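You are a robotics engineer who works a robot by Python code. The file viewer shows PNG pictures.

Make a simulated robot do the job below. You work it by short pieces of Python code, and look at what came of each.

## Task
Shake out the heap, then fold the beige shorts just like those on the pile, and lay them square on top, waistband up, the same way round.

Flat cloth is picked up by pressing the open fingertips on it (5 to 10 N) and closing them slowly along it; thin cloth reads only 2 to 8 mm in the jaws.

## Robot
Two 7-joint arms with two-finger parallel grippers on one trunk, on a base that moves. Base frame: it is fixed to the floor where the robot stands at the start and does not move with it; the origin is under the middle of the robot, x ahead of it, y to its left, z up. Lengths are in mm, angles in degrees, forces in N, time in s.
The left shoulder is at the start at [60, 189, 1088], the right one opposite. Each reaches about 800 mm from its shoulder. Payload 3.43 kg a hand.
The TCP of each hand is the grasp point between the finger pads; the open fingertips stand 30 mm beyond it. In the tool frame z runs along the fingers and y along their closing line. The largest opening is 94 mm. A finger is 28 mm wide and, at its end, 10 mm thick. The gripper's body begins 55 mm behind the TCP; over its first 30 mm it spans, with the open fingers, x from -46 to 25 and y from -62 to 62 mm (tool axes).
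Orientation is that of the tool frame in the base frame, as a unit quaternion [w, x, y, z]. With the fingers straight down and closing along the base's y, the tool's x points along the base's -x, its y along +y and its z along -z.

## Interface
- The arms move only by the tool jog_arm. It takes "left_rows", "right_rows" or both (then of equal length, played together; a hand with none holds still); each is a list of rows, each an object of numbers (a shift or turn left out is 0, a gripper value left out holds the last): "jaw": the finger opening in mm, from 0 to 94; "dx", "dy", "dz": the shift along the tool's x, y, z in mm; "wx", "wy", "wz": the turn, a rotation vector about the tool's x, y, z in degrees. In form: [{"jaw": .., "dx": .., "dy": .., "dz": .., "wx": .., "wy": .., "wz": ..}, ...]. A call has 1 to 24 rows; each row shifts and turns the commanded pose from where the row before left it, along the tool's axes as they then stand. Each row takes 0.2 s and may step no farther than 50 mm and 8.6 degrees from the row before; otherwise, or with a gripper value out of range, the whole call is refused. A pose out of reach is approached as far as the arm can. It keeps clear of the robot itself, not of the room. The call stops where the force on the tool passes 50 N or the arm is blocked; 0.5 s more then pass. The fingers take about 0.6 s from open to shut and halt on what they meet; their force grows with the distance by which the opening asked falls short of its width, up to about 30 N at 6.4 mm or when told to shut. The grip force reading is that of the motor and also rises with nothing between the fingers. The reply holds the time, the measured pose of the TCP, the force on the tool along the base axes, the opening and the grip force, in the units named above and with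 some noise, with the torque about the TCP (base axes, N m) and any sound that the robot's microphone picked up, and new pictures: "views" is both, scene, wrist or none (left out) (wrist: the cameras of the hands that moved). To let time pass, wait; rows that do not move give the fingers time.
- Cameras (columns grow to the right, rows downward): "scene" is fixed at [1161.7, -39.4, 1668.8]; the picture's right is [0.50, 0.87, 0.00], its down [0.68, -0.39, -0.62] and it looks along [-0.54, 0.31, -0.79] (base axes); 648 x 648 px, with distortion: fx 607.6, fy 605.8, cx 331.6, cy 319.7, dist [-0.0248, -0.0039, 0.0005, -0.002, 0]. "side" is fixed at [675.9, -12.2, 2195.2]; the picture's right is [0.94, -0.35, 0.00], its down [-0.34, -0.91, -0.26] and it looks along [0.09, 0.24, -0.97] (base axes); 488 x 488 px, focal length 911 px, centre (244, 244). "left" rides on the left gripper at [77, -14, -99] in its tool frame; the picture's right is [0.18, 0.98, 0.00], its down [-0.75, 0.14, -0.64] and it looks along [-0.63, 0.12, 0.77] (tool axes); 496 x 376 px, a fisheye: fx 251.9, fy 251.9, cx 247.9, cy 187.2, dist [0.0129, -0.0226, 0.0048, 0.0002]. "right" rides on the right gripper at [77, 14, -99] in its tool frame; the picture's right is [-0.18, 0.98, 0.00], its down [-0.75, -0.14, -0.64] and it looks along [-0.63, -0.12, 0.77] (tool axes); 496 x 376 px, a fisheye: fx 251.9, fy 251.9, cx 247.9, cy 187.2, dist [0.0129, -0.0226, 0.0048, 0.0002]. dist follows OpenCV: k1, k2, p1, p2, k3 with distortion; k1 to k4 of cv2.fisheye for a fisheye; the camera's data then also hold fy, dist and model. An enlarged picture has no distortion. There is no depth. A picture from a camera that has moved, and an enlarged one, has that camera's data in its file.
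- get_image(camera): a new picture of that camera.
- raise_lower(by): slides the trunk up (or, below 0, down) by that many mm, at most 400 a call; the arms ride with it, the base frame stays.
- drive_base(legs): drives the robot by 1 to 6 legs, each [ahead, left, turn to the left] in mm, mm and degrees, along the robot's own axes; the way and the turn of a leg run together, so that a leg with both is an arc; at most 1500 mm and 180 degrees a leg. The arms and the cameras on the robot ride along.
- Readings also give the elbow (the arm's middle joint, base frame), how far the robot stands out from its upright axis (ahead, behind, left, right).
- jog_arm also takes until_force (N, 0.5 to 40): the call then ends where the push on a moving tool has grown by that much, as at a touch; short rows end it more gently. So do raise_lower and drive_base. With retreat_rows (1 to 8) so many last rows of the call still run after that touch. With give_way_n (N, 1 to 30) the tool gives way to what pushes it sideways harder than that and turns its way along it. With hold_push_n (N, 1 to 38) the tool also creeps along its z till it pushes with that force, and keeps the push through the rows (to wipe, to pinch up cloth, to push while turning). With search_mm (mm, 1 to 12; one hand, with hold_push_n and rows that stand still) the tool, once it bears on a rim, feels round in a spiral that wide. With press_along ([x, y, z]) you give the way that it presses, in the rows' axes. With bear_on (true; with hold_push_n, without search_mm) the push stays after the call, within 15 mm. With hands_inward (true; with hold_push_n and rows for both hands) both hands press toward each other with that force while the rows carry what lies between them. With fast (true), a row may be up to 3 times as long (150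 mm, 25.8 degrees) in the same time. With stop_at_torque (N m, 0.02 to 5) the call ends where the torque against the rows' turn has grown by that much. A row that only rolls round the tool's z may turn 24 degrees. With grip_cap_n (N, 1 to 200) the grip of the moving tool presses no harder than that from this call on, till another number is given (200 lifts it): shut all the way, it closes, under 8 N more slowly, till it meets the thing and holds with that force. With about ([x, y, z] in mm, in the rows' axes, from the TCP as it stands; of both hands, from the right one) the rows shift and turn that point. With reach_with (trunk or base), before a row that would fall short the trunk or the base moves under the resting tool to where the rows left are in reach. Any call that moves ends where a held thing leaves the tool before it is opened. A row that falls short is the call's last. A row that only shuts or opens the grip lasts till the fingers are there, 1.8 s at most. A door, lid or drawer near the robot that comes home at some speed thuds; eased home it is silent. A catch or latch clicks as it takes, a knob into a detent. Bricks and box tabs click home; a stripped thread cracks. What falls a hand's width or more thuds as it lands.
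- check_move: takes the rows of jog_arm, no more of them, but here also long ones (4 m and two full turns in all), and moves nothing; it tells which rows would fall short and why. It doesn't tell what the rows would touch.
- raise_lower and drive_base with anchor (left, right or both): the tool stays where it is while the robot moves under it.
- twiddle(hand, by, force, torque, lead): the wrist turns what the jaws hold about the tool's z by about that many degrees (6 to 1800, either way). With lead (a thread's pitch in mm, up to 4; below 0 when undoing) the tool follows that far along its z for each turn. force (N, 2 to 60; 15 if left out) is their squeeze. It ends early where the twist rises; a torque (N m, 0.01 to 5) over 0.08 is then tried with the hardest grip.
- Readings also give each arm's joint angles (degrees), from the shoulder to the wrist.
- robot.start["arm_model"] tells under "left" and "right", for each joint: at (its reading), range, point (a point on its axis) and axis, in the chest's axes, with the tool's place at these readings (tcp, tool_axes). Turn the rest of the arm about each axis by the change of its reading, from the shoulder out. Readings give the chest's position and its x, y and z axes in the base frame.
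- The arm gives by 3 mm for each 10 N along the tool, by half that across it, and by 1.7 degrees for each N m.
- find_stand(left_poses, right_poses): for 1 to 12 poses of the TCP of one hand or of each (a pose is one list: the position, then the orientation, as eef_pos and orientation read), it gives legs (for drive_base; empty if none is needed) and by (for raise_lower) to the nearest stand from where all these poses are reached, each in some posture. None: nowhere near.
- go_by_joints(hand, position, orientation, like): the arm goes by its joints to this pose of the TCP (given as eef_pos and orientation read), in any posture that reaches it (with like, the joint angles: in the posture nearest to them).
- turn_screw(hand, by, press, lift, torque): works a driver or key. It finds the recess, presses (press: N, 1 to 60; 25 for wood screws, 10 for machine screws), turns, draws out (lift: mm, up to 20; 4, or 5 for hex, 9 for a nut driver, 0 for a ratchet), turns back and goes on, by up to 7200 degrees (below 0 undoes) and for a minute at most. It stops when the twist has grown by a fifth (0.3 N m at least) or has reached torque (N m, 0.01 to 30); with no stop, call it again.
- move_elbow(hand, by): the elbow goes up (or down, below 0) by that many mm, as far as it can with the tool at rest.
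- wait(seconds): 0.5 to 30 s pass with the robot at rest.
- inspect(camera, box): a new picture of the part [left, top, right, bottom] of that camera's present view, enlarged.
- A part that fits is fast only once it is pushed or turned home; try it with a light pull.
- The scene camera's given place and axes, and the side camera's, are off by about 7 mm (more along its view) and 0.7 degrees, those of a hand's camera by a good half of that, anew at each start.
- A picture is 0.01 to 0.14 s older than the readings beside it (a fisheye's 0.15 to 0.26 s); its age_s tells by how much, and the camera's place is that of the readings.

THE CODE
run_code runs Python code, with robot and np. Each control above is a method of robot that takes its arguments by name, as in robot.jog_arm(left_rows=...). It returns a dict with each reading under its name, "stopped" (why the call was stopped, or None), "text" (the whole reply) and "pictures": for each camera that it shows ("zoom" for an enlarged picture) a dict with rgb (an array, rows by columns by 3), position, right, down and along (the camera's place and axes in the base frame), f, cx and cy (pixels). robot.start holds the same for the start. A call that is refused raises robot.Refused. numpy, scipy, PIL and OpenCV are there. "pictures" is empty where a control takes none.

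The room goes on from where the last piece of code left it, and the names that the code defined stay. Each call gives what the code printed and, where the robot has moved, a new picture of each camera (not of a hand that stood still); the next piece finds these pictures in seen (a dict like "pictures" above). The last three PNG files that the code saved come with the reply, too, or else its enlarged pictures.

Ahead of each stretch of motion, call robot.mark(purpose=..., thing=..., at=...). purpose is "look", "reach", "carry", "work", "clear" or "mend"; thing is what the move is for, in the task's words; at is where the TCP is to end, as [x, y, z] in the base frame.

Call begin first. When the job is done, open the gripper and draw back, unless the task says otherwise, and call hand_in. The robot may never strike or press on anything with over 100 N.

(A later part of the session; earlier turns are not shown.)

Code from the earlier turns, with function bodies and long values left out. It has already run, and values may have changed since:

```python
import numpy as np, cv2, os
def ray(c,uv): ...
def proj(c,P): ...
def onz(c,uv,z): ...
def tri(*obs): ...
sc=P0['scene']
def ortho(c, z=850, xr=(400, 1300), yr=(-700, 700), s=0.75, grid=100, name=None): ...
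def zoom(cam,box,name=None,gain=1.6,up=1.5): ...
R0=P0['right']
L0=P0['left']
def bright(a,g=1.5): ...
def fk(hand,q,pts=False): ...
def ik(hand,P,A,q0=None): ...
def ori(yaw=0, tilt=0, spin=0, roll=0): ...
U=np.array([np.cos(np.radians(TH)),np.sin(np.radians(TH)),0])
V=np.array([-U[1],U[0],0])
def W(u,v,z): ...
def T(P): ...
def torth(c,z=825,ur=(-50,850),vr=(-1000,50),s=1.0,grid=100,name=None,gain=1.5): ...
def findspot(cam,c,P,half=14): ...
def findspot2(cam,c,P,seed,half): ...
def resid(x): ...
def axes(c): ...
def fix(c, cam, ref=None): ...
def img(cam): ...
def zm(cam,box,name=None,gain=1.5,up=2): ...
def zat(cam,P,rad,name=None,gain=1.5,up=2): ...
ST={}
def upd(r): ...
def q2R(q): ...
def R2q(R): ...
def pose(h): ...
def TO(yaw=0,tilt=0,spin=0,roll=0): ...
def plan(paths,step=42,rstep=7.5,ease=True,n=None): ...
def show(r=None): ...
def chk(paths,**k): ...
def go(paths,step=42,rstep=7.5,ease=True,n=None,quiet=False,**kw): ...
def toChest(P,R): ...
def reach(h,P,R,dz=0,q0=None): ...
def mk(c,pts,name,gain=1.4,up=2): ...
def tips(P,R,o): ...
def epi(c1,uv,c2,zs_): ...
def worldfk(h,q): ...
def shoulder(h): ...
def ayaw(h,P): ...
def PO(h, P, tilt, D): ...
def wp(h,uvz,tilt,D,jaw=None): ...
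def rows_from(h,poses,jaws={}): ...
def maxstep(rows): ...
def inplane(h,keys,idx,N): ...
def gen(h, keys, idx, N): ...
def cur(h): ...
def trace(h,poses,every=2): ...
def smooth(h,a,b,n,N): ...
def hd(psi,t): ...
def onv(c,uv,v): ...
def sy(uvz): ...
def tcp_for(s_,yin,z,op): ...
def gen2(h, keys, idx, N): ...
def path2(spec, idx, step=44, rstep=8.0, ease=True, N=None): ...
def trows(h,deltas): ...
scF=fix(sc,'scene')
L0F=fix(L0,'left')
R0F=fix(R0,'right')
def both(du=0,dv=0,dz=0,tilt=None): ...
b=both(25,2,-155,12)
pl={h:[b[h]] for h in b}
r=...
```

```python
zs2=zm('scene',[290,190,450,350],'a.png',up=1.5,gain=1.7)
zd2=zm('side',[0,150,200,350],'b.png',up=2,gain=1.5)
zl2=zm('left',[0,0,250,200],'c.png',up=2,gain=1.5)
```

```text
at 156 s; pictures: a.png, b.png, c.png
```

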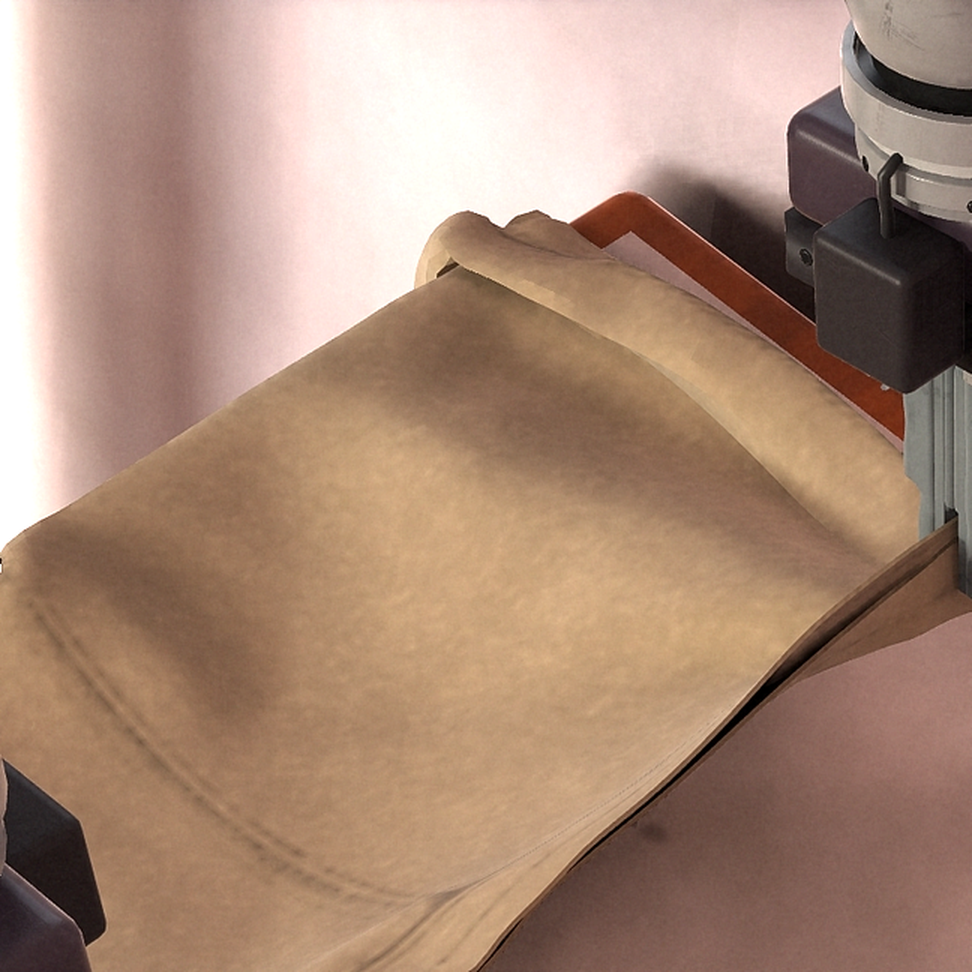

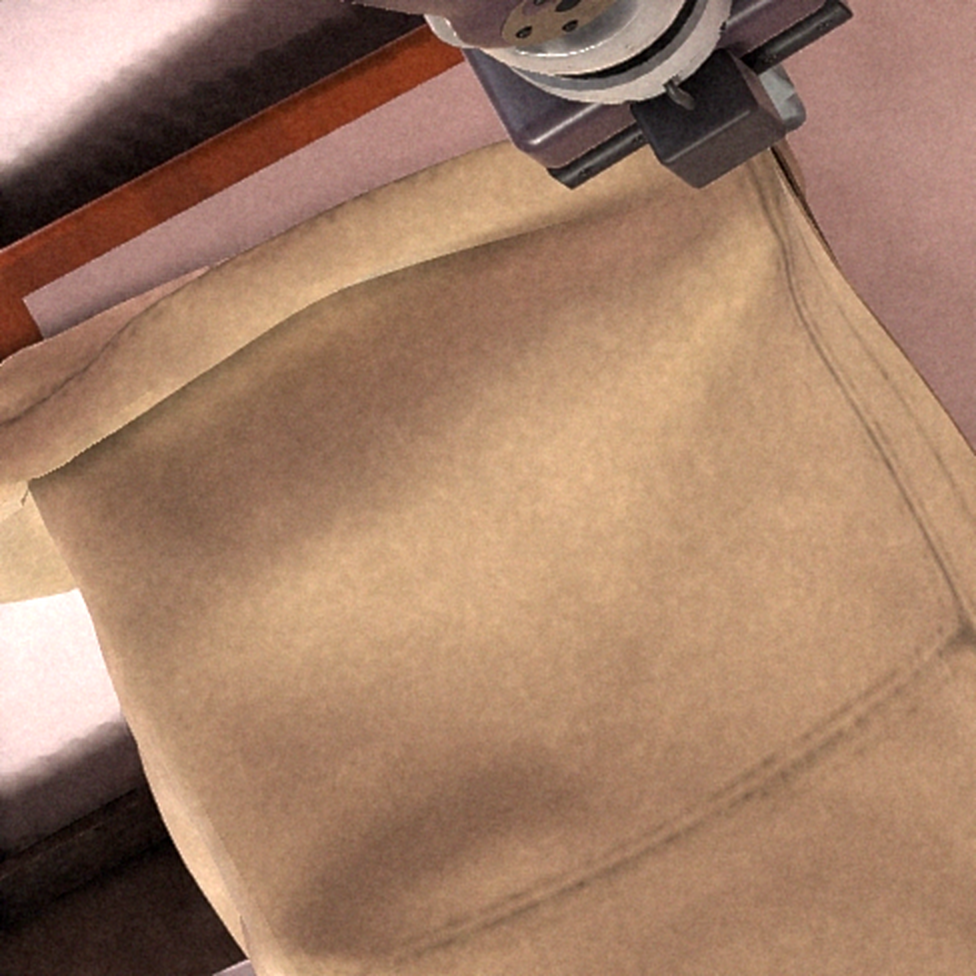

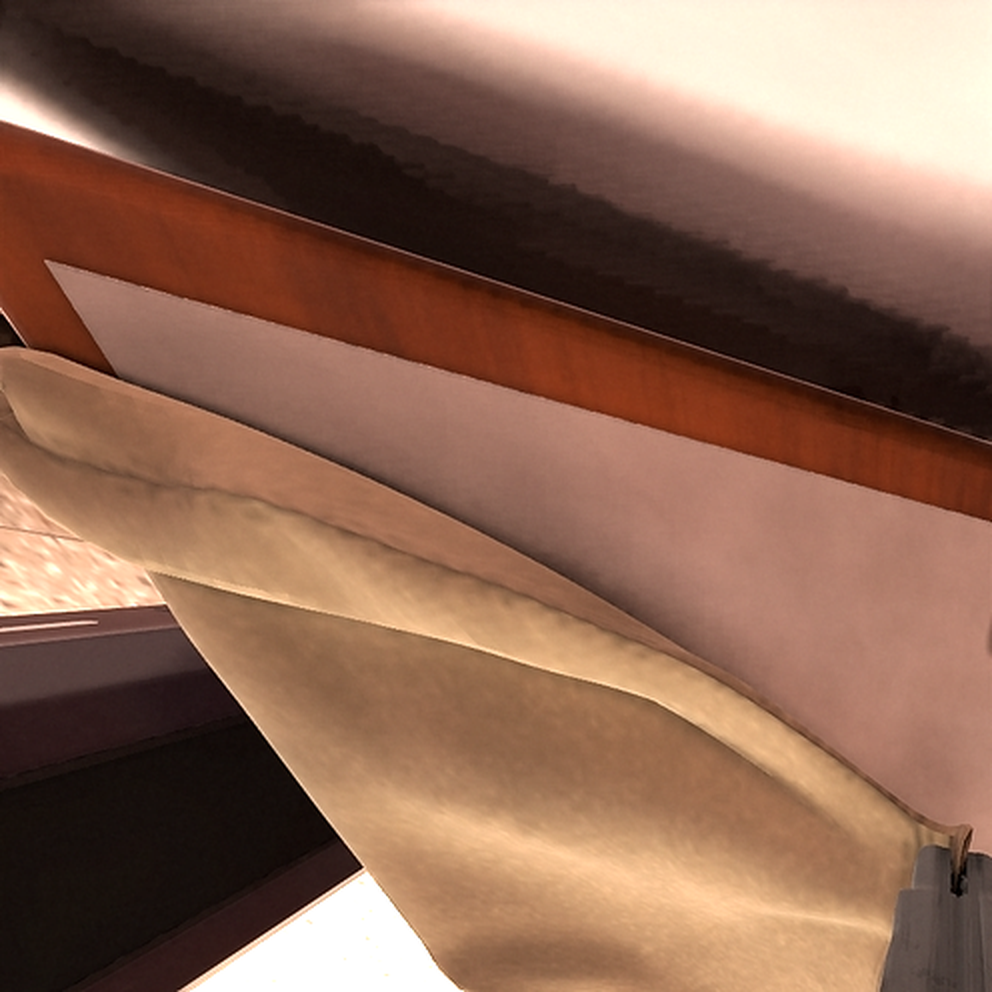

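```python
def hold(u,vl,vr,z,tilt):
    return {'left':(W(u,vl,z),PO('left',W(u,vl,z),tilt,-90)),'right':(W(u,vr,z),PO('right',W(u,vr,z),tilt,90))}
a=hold(350,-116,-452,895,12);b=hold(455,-117,-453,852,14)
pl={h:[a[h],b[h]] for h in a};r=chk(pl,step=22)
robot.mark(purpose='work',thing='beige shorts: lay them flat',at=b['left'][0].tolist())
if 'every row' in r['text']: go(pl,step=22)
```

```text
12 rows: every row is in reach
left [ 457.2 -116.8  852.4] z-axis [ 0.24  0.01 -0.97] open 3.4 F [-1.5, -0.6, 5.4] q [0.7, 74.7, 7.3, 41.0, -0.1, 42.9, -90.7]
right [ 457.2 -452.9  854.6] z-axis [ 0.24  0.02 -0.97] open 6.2 F [-1.9, -0.2, 6.3] q [-4.5, 75.8, 5.8, 40.4, 0.3, 44.0, -85.7]
chest [-213.3 -312.5 1141.4] t 160.3 stopped None
at 160 s; pictures: scene, right, left, side
```

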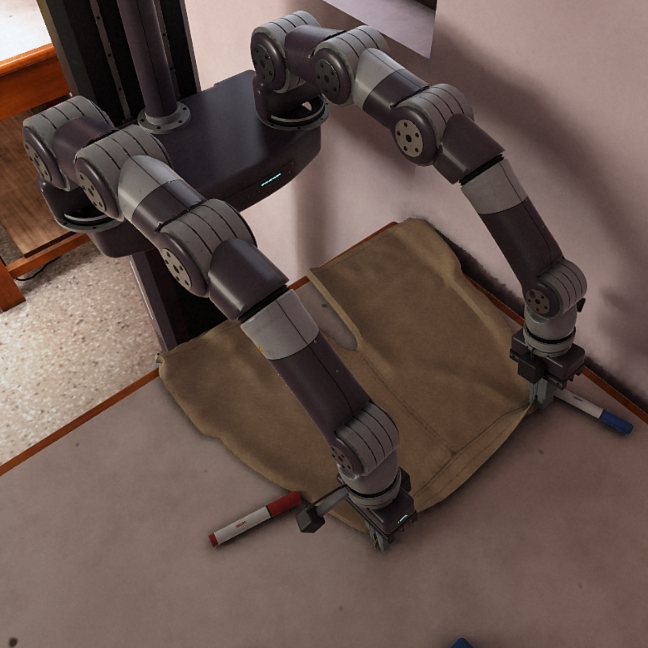

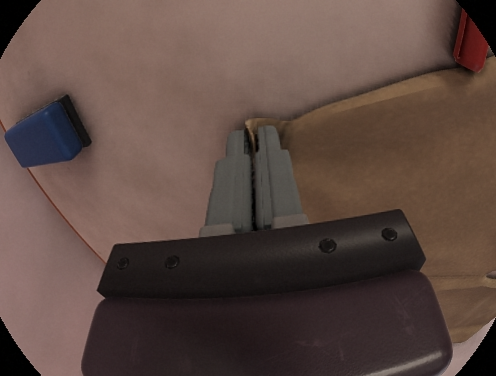

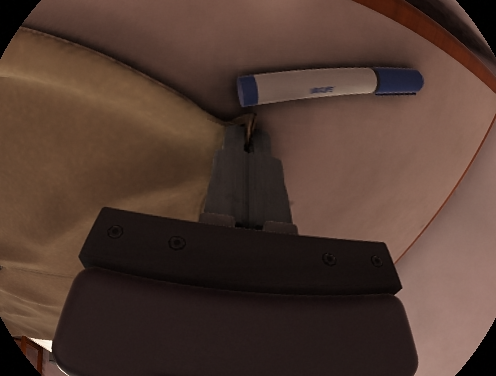

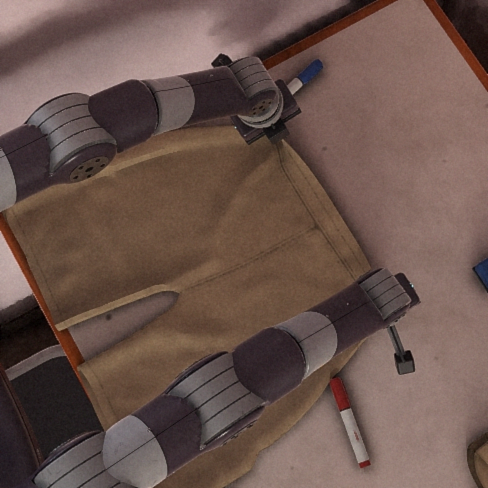

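```python
zs2=zm('scene',[140,190,580,570]);torth(zs2,z=816,ur=(-80,560),vr=(-680,80),s=1.3,grid=50,name='a.png',gain=1.8)
torth(img('side'),z=816,ur=(-80,560),vr=(-680,80),s=1.3,grid=50,name='b.png',gain=1.6)
zs3=zm('scene',[140,320,340,520],'c.png',up=1.5,gain=1.8)
```

```text
at 160 s; pictures: a.png, b.png, c.png
```

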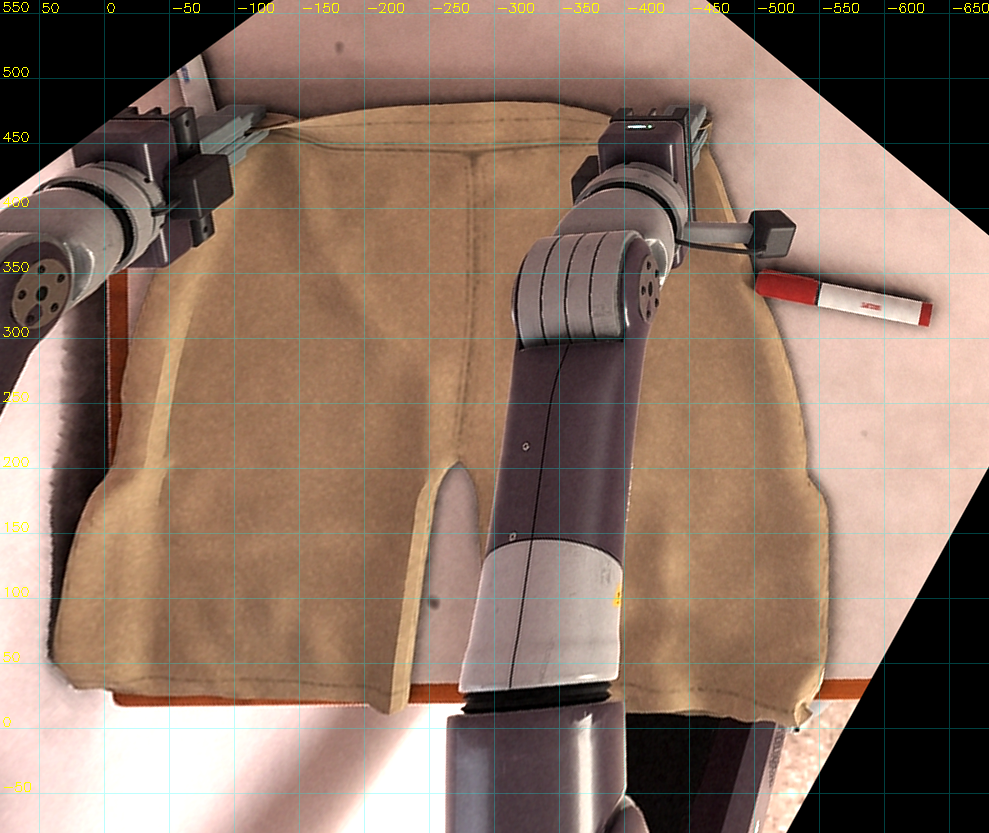

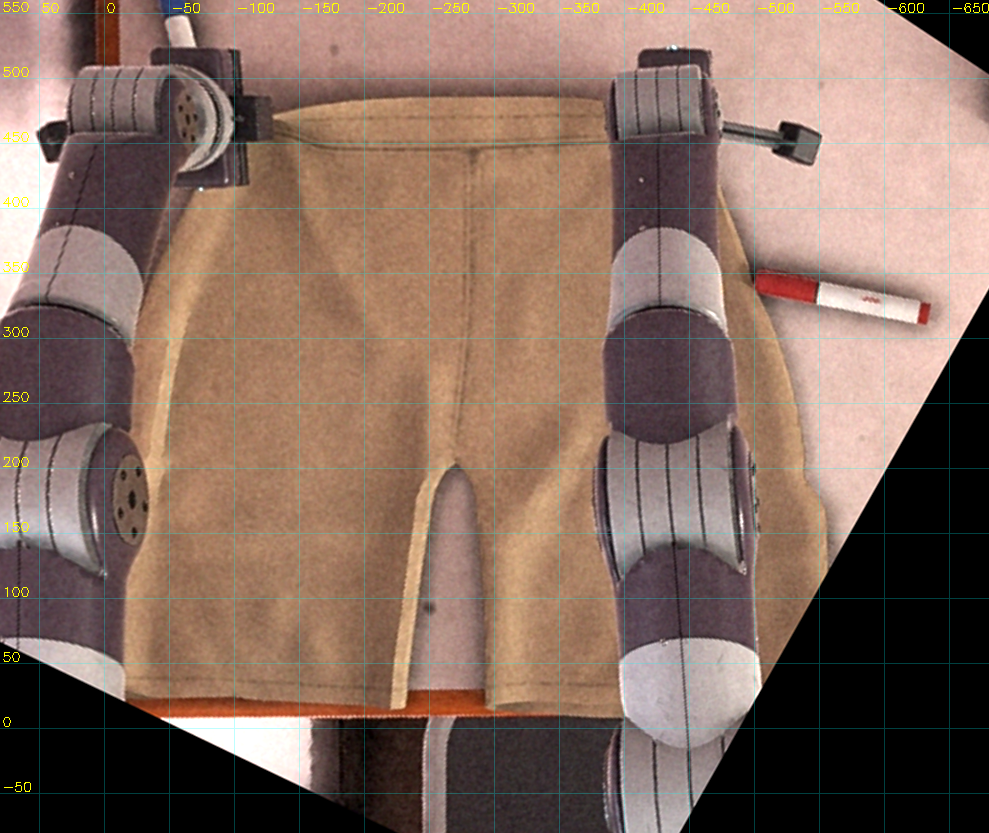

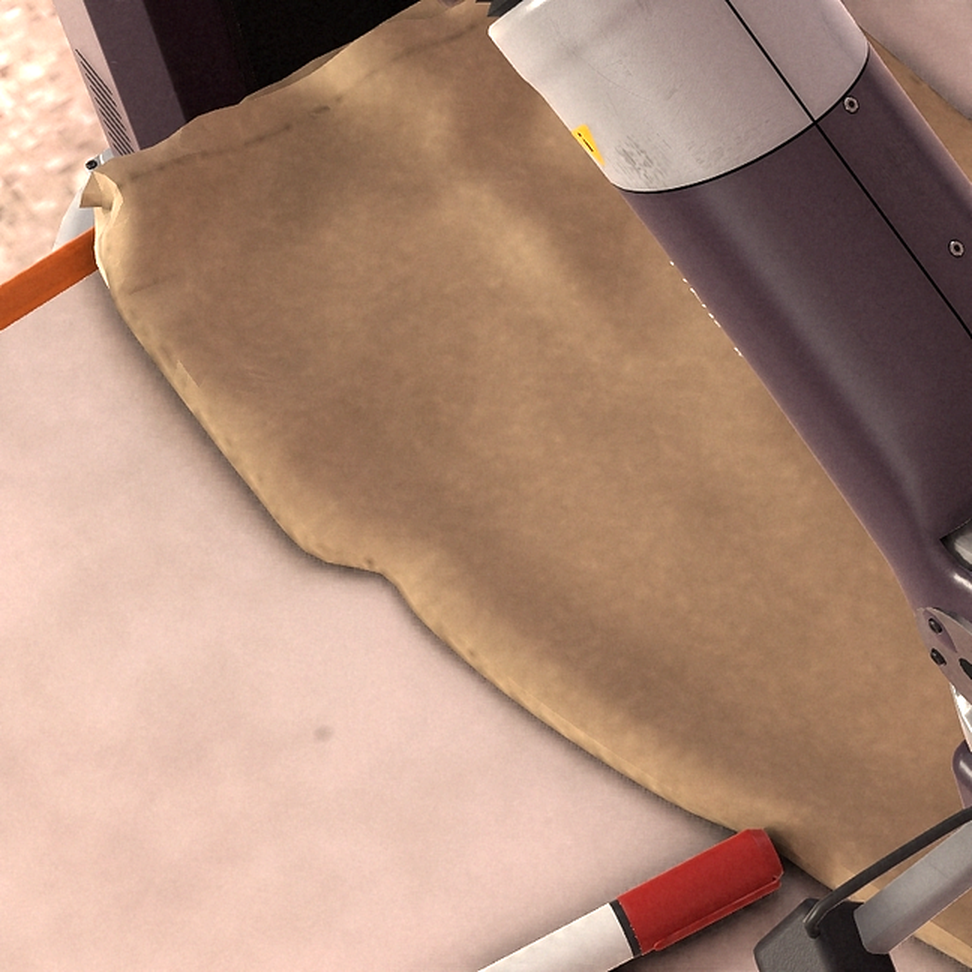

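```python
def armpts(h,P,R,dz=0,q0=None):
    p,a=toChest(np.array(P)-[0,0,dz],R);q,e=ik(h,p,a,q0 if q0 is not None else ST[h+'_joint angles'])
    Pw,A,pts=worldfk(h,q);pts=[x+[0,0,dz] for x in pts]
    return q,e,np.array(pts[1:]+[Pw+[0,0,dz]-A[:,2]*60])
def dens(pts): return np.vstack([np.linspace(a,b,12) for a,b in zip(pts[:-1],pts[1:])])
from scipy.spatial.distance import cdist
for dz in (0,40,80,120,160):
    for rt in (14,30):
        PRr=W(464,-452,826)-PO('right',W(455,-452,850),rt,90)[:,2]*28
        qr,er,ar=armpts('right',PRr,PO('right',PRr,rt,90),dz)
        ql,el,al=armpts('left',W(78,-540,845),TO(0,0,0),dz,[-60,40,20,80,0,40,60])
        print(dz,rt,'R',qr.round(),round(er),'L',ql.round(),round(el),'gap',cdist(dens(ar),dens(al)).min().round())
    for t in (35,45,55):
        Pt=W(465,-117,832);R_=PO('right',Pt,t,-90);q,e,_=armpts('right',Pt-R_[:,2]*28,R_,dz,[-30,80,0,30,0,20,120]);print('     end tilt',t,q.round(),round(e,1))
```

```text
0 14 R [ -5.  76.   6.  40.  -0.  44. -85.] 0 L [-61.  53.  20.  71.  -0.  36.  61.] 0 gap 23.0
0 30 R [ -5.  61.  21.  58.  -0.  11. -85.] 0 L [-61.  53.  20.  71.  -0.  36.  61.] 0 gap 45.0
     end tilt 35 [-32. 102. -12.  20.  -0.  35. 122.] 12.0
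     end tilt 45 [-32.  87.   4.  30.  -0.  13. 122.] 0.0
     end tilt 55 [-32.  81.  14.  36.   0.  -6. 122.] 0.0
40 14 R [ -5.  84.   4.  35.  -0.  43. -85.] 0 L [-61.  59.  20.  67.  -0.  33.  61.] 0 gap 25.0
40 30 R [ -5.  67.  21.  53.  -0.   9. -85.] 0 L [-61.  59.  20.  67.  -0.  33.  61.] 0 gap 48.0
     end tilt 35 [-32. 105. -12.  20.  -0.  31. 122.] 20.5
     end tilt 45 [-32. 107. -10.  20.  -0.  19. 122.] 0.0
     end tilt 55 [-32.  92.   9.  28.   0.  -5. 122.] 0.0
80 14 R [ -5.  95.  -1.  27.  -0.  45. -85.] 0 L [-61.  66.  20.  63.  -0.  31.  61.] 0 gap 22.0
80 30 R [ -5.  74.  20.  47.  -0.   8. -85.] 0 L [-61.  66.  20.  63.  -0.  31.  61.] 0 gap 54.0
     end tilt 35 [-32. 109. -12.  20.  -0.  27. 122.] 31.5
     end tilt 45 [-32. 112. -12.  20.  -0.  15. 122.] 13.1
     end tilt 55 [-32. 115. -12.  20.   0.   2. 122.] 2.1
120 14 R [ -5. 110. -12.  20.  -0.  48. -85.] 7 L [-61.  74.  18.  58.  -0.  30.  61.] 0 gap 15.0
120 30 R [ -5.  83.  17.  41.  -0.   9. -85.] 0 L [-61.  74.  18.  58.  -0.  30.  61.] 0 gap 60.0
     end tilt 35 [-32. 113. -12.  20.  -0.  22. 122.] 44.9
     end tilt 45 [-32. 115. -12.  20.  -0.  11. 122.] 28.8
     end tilt 55 [-32. 119. -12.  20.   0.  -1. 122.] 20.3
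160 14 R [ -5. 114. -12.  20.  -0.  43. -85.] 20 L [-61.  82.  15.  52.  -0.  30.  61.] 0 gap 27.0
160 30 R [ -5.  95.  12.  32.  -0.  11. -85.] 0 L [-61.  82.  15.  52.  -0.  30.  61.] 0 gap 61.0
     end tilt 35 [-32. 116. -12.  20.  -0.  18. 122.] 60.6
     end tilt 45 [-32. 119. -12.  20.  -0.   7. 122.] 46.7
     end tilt 55 [-32. 122. -12.  20.  -0.  -5. 122.] 40.5
at 160 s; pictures: none, as the robot has not moved
```

```python
def with_base(du=0,dv=0,dz=0):
    class C:
        def __enter__(s): s.c=list(ST['chest position']);ST['chest position']=list(np.array(s.c)+du*U+dv*V+[0,0,dz])
        def __exit__(s,*a): ST['chest position']=s.c
    return C()
tipR=pose('right')[0]+pose('right')[1][:,2]*28;print(T(tipR))
for dv in (-200,-250,-280,-320):
  with with_base(0,dv,0):
    for t in (35,45):
        out=[]
        for (rv,rz,lv,lz) in [(-452,836,-540,845),(-440,880,-510,940),(-415,920,-430,1030)]:
            Pt=W(464,rv,rz);R_=PO('right',Pt,t,90);qr,er,ar=armpts('right',Pt-R_[:,2]*28,R_,0,[-30,80,0,30,0,20,-60])
            ql,el,al=armpts('left',W(72,lv,lz),TO(0,0,0),0,[-40,20,30,100,0,30,40])
            out.append((round(er),round(el),int(cdist(dens(ar),dens(al)).min())))
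        print(dv,t,out,qr.round(),ql.round())
```

```text
[ 463.83342093 -452.39245292  827.41245392]
-200 35 [(0, 0, 86), (0, 0, 105), (0, 0, 151)] [-25.  63.   9.  51.  -0.  22. -65.] [-25.  -7.  27. 125.   0.  35.  25.]
-200 45 [(0, 0, 87), (0, 0, 108), (0, 0, 151)] [-25.  57.  16.  60.  -1.   2. -65.] [-25.  -7.  27. 125.   0.  35.  25.]
-250 35 [(0, 0, 100), (0, 0, 121), (0, 0, 174)] [-29.  71.   4.  41.  -0.  29. -61.] [-14. -10.  27. 129.   0.  34.  14.]
-250 45 [(0, 0, 101), (0, 0, 124), (0, 0, 174)] [-29.  63.  13.  52.  -0.   8. -61.] [-14. -10.  27. 129.   0.  34.  14.]
-280 35 [(0, 0, 110), (0, 0, 130), (0, 0, 187)] [-31.  80.  -2.  31.  -0.  35. -59.] [ -6. -11.  27. 130.   0.  34.   6.]
-280 45 [(0, 0, 111), (0, 0, 133), (0, 0, 187)] [-31.  67.  10.  46.  -0.  12. -59.] [ -6. -11.  27. 130.   0.  34.   6.]
-320 35 [(4, 0, 125), (3, 0, 146), (12, 0, 203)] [-33.  93. -12.  20.  -0.  44. -57.] [  4. -11.  27. 130.   0.  34.  -4.]
-320 45 [(0, 0, 125), (0, 0, 146), (0, 0, 203)] [-33.  77.   4.  36.  -0.  19. -57.] [  4. -11.  27. 130.   0.  34.  -4.]
at 160 s; pictures: none, as the robot has not moved
```

```python
def tipkey(h,tip,tilt,D,dy=0,roll=0):
    Pt=W(*tip);y=ayaw(h,Pt)+dy;R=TO(y,tilt,D-y,roll);return (*T(Pt-R[:,2]*28),dy,tilt,roll,D)
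pl0=T(pose('left')[0]);pr0=T(pose('right')[0])
kwA,ps=path2({'left':[(*pl0,0,14,0,-90),(*(pl0+[3,0,45]),0,14,0,-90),(400,-117,1000,0,16,0,-70),(175,-95,1170,0,20,0,0)]},[0,1,2.5,6])
kwA['left_rows']=[{'jaw':26,'dz':-2}]+kwA['left_rows'];kwA['left_rows'][5]['jaw']=55
print(len(kwA['left_rows']),robot.check_move(**kwA)['text'])
kwB,ps=path2({'right':[(*pr0,0,14,0,90),tipkey('right',(458,-425,885),22,62),tipkey('right',(450,-360,930),30,25),tipkey('right',(448,-280,940),37,-12),tipkey('right',(452,-195,915),43,-52),tipkey('right',(458,-125,862),48,-90)]},[0,1,2,3,4,5],N=24)
print(maxstep(kwB['right_rows']),robot.check_move(**kwB)['text']);trace('right',ps['right'],4)
```

```text
15 every row is in reach
(np.float64(19.0), np.float64(8.2)) right hand would fall short: row 24 (row 24: the arm would meet the other arm; short by 4.0 mm and 2.0 degrees; another posture of the arm reaches the last pose; with reach_with the robot looks for a place from which the rows are in reach)
right 0 [ 456. -451.  865.] [ -5.  72.   8.  44.  -0.  41. -81.] 0.0 wrist [ 402. -455. 1062.]
right 4 [ 445. -416.  922.] [ -8.  55.  15.  59.  -0.  27. -46.] 0.0 wrist [ 363. -428. 1110.]
right 8 [ 436. -360.  955.] [-14.  47.  19.  65.  -0.  19.  -9.] 0.0 wrist [ 335. -384. 1132.]
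right 12 [ 432. -294.  962.] [-20.  47.  19.  65.  -0.  12.  28.] 0.0 wrist [ 318. -335. 1127.]
right 16 [ 434. -229.  947.] [-25.  53.  19.  60.  -0.   7.  64.] 0.0 wrist [ 311. -286. 1102.]
right 20 [ 437. -170.  913.] [-29.  63.  16.  51.  -0.   4. 100.] 0.0 wrist [ 310. -241. 1057.]
right 23 [ 440. -136.  881.] [-32.  74.  12.  42.  -0.   3. 122.] 0.0 wrist [ 311. -216. 1018.]
at 160 s; pictures: scene, side
```

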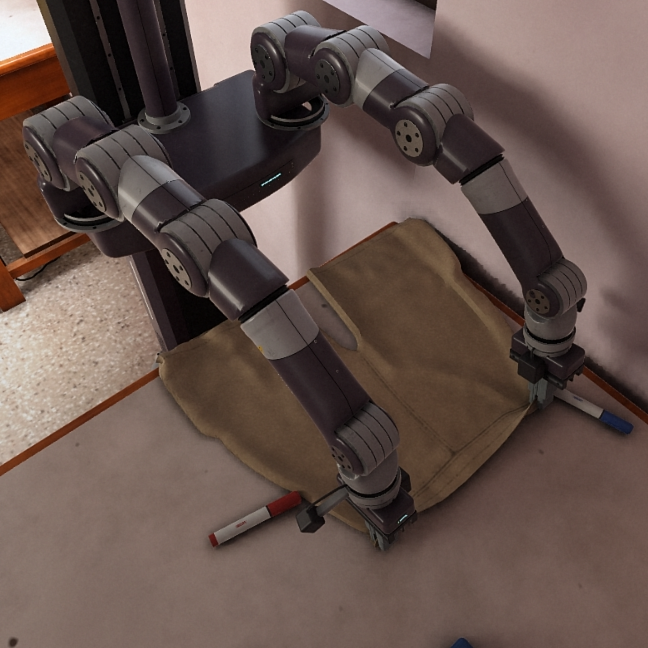

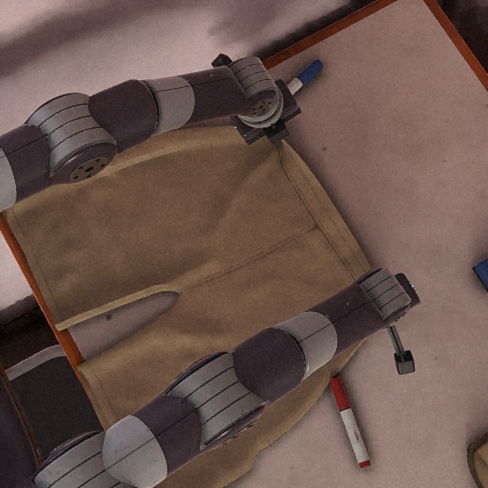

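```python
robot.mark(purpose='clear',thing='beige shorts, left waist corner',at=W(175,-95,1170).tolist())
r=upd(robot.jog_arm(**kwA));show()
zd2=zm('side',[180,60,400,280],'b.png',up=2,gain=1.5)
torth(zd2,z=816,ur=(330,560),vr=(-330,0),s=2.6,grid=50,name='a.png',gain=1.5);
```

```text
left [ 175.1  -95.2 1170.9] z-axis [ 0.35  0.03 -0.94] open 55.5 F [0.0, -0.2, 0.7] q [5.0, -14.8, 17.7, 114.0, 0.0, 42.8, -4.6]
right [ 457.6 -452.7  854.2] z-axis [ 0.24  0.02 -0.97] open 6.2 F [-2.0, 0.0, 7.2] q [-4.5, 76.4, 7.0, 38.2, 0.3, 44.5, -85.7]
chest [-213.5 -312.3 1144.9] t 163.8 stopped None
at 164 s; pictures: scene, left, side, b.png, a.png
```

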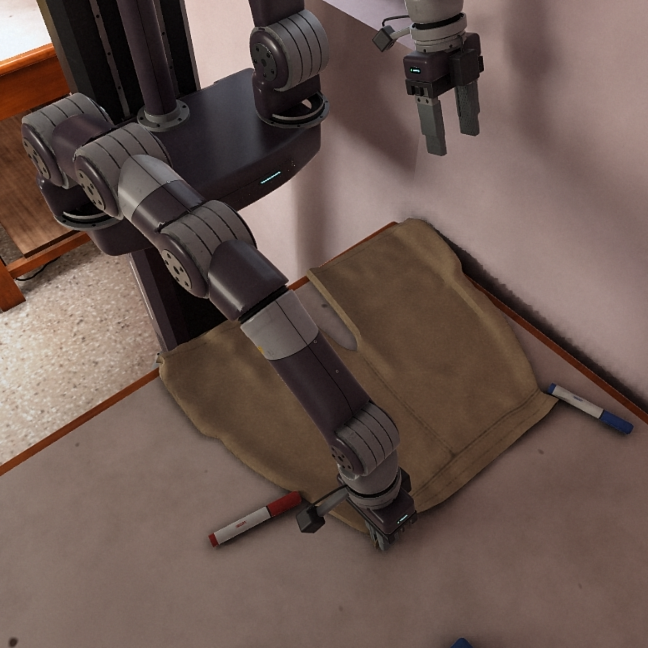

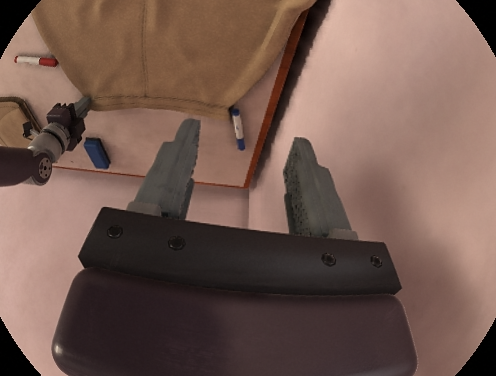

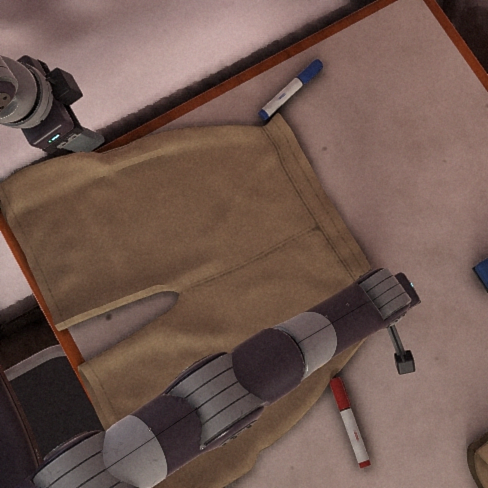

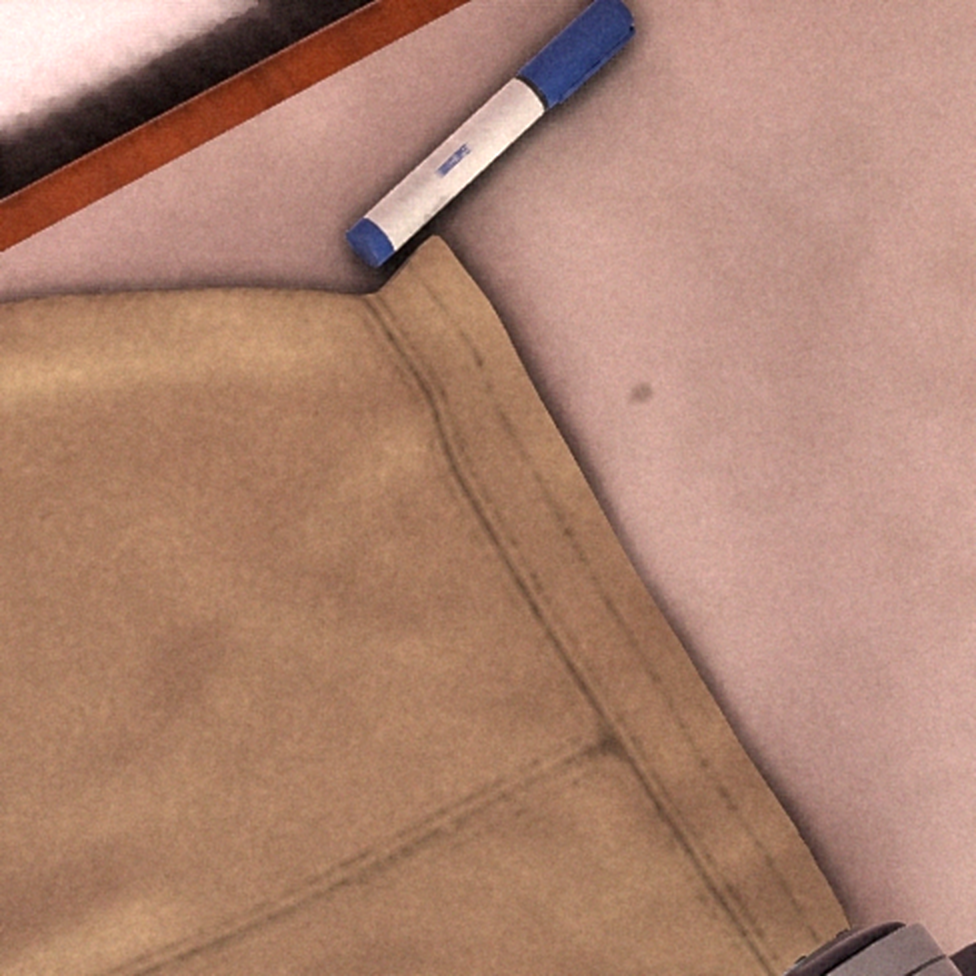

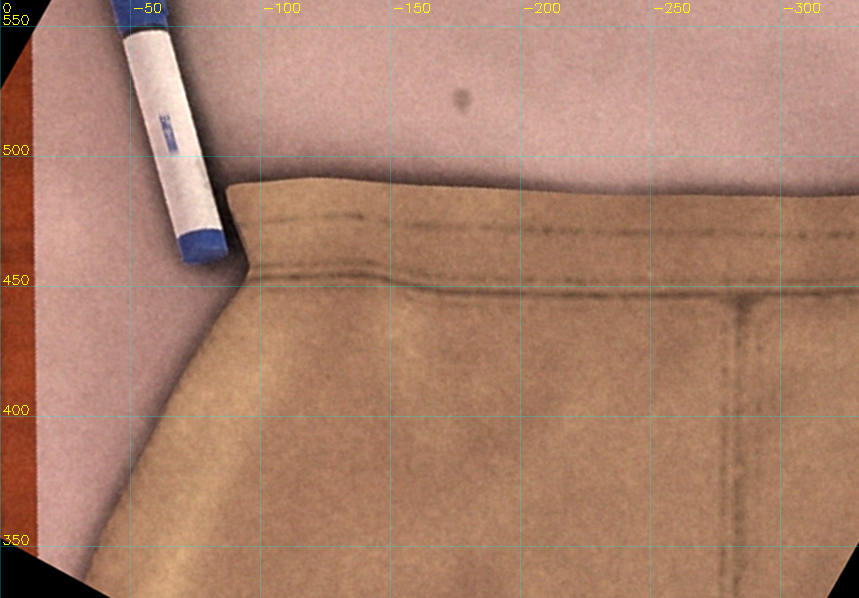

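```python
pr0=T(pose('right')[0])
kwB,ps=path2({'right':[(*pr0,0,14,0,90),tipkey('right',(458,-425,885),21,62),tipkey('right',(450,-360,932),28,25),tipkey('right',(448,-280,945),34,-12),tipkey('right',(453,-195,920),40,-52),tipkey('right',(460,-125,865),45,-90)]},[0,1,2,3,4,5],N=24)
t_=robot.check_move(**kwB)['text'];print(maxstep(kwB['right_rows']),t_)
if 'every row' in t_:
    robot.mark(purpose='work',thing='beige shorts: fold the right half onto the left',at=ps['right'][-1][0].tolist())
    r=upd(robot.jog_arm(**kwB));show()
```

```text
(np.float64(19.4), np.float64(8.2)) every row is in reach
left [ 175.6  -94.4 1170.9] z-axis [ 0.34  0.03 -0.94] open 55.5 F [0.0, 0.0, 0.6] q [5.0, -14.8, 17.7, 114.0, 0.0, 43.0, -4.7]
right [ 442.3 -135.5  881.3] z-axis [ 0.6   0.37 -0.71] open 2.8 F [1.0, -1.1, 0.4] q [-31.5, 75.6, 11.9, 38.2, 1.0, 9.1, 120.6]
chest [-213.2 -311.6 1144.9] t 169.0 stopped None
at 169 s; pictures: scene, right, side
```

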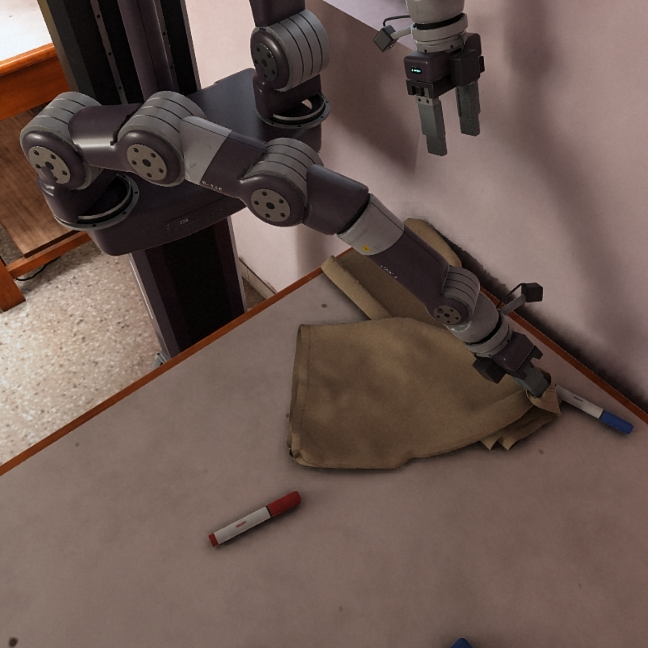

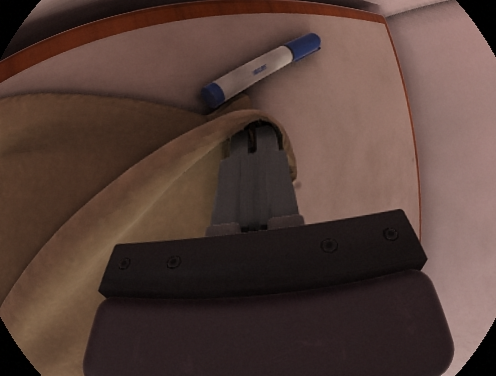

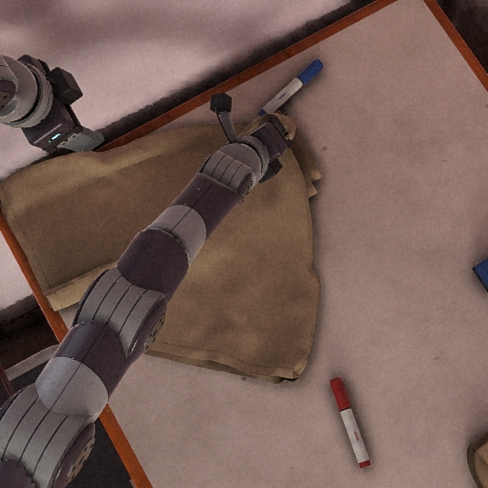

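```python
zs2=zm('scene',[270,200,580,510],'a.png',up=1.6,gain=1.8)
zl2=zm('left',[30,0,290,180],'b.png',up=2,gain=1.5)
zs3=zm('scene',[450,350,580,480],'c.png',up=1.5,gain=1.9)
```

```text
at 169 s; pictures: a.png, b.png, c.png
```

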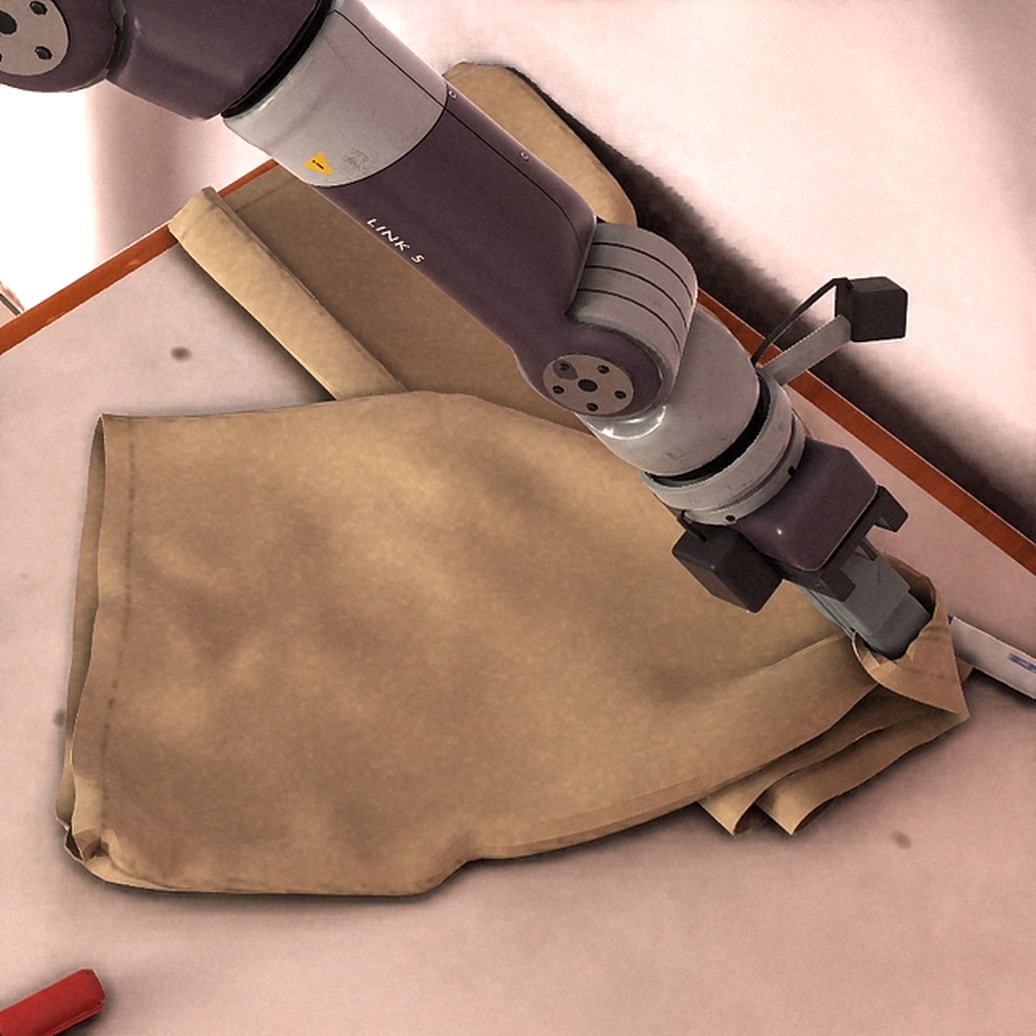

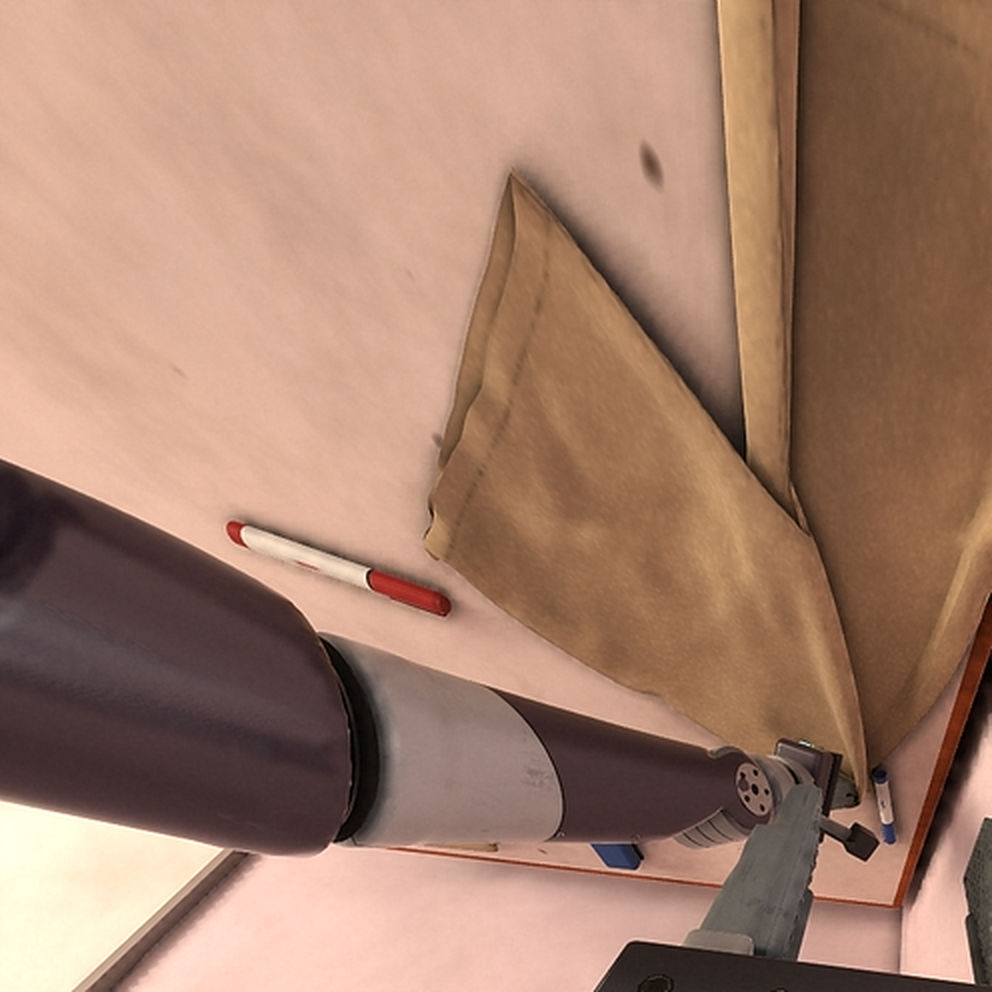

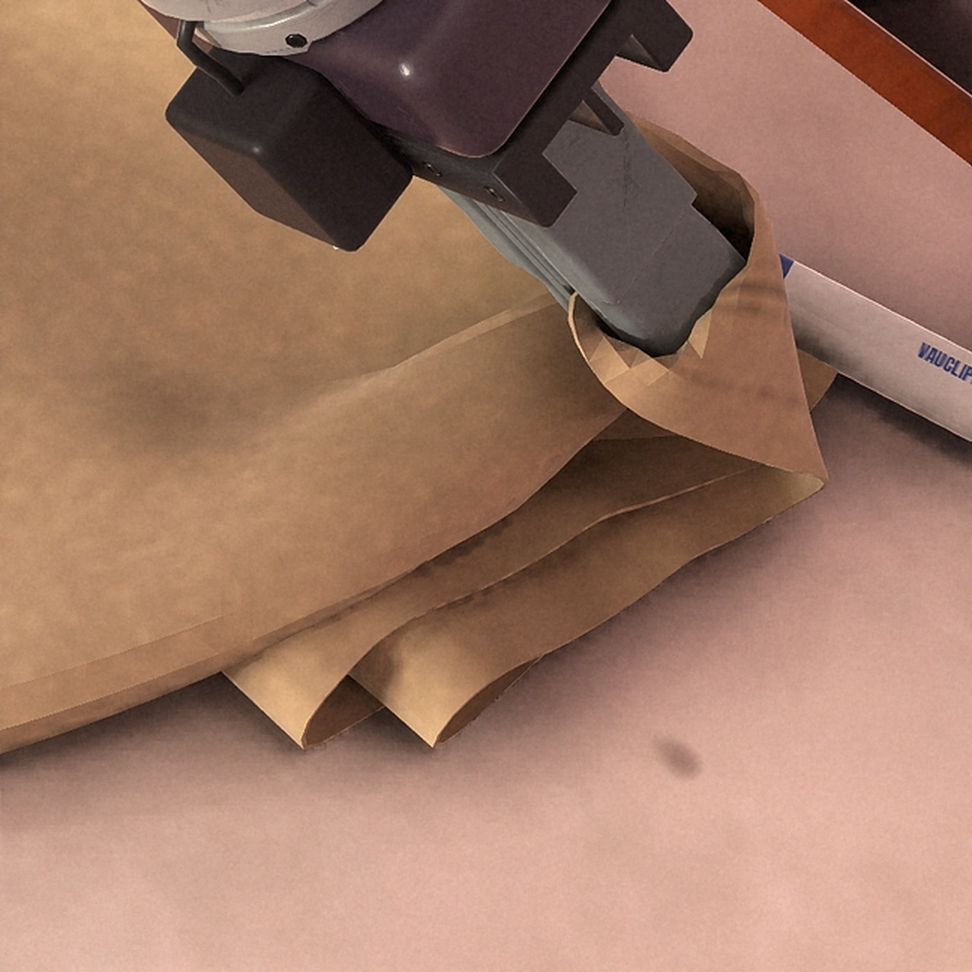

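```python
torth(zs2,z=822,ur=(-30,560),vr=(-600,60),s=1.5,grid=50,name='a.png',gain=1.8)
zd2=zm('side',[0,60,380,420]);torth(zd2,z=822,ur=(-30,560),vr=(-600,60),s=1.5,grid=50,name='b.png',gain=1.6)
zr2=zm('right',[60,20,380,260],'c.png',up=2,gain=1.8)
```

```text
at 169 s; pictures: a.png, b.png, c.png
```

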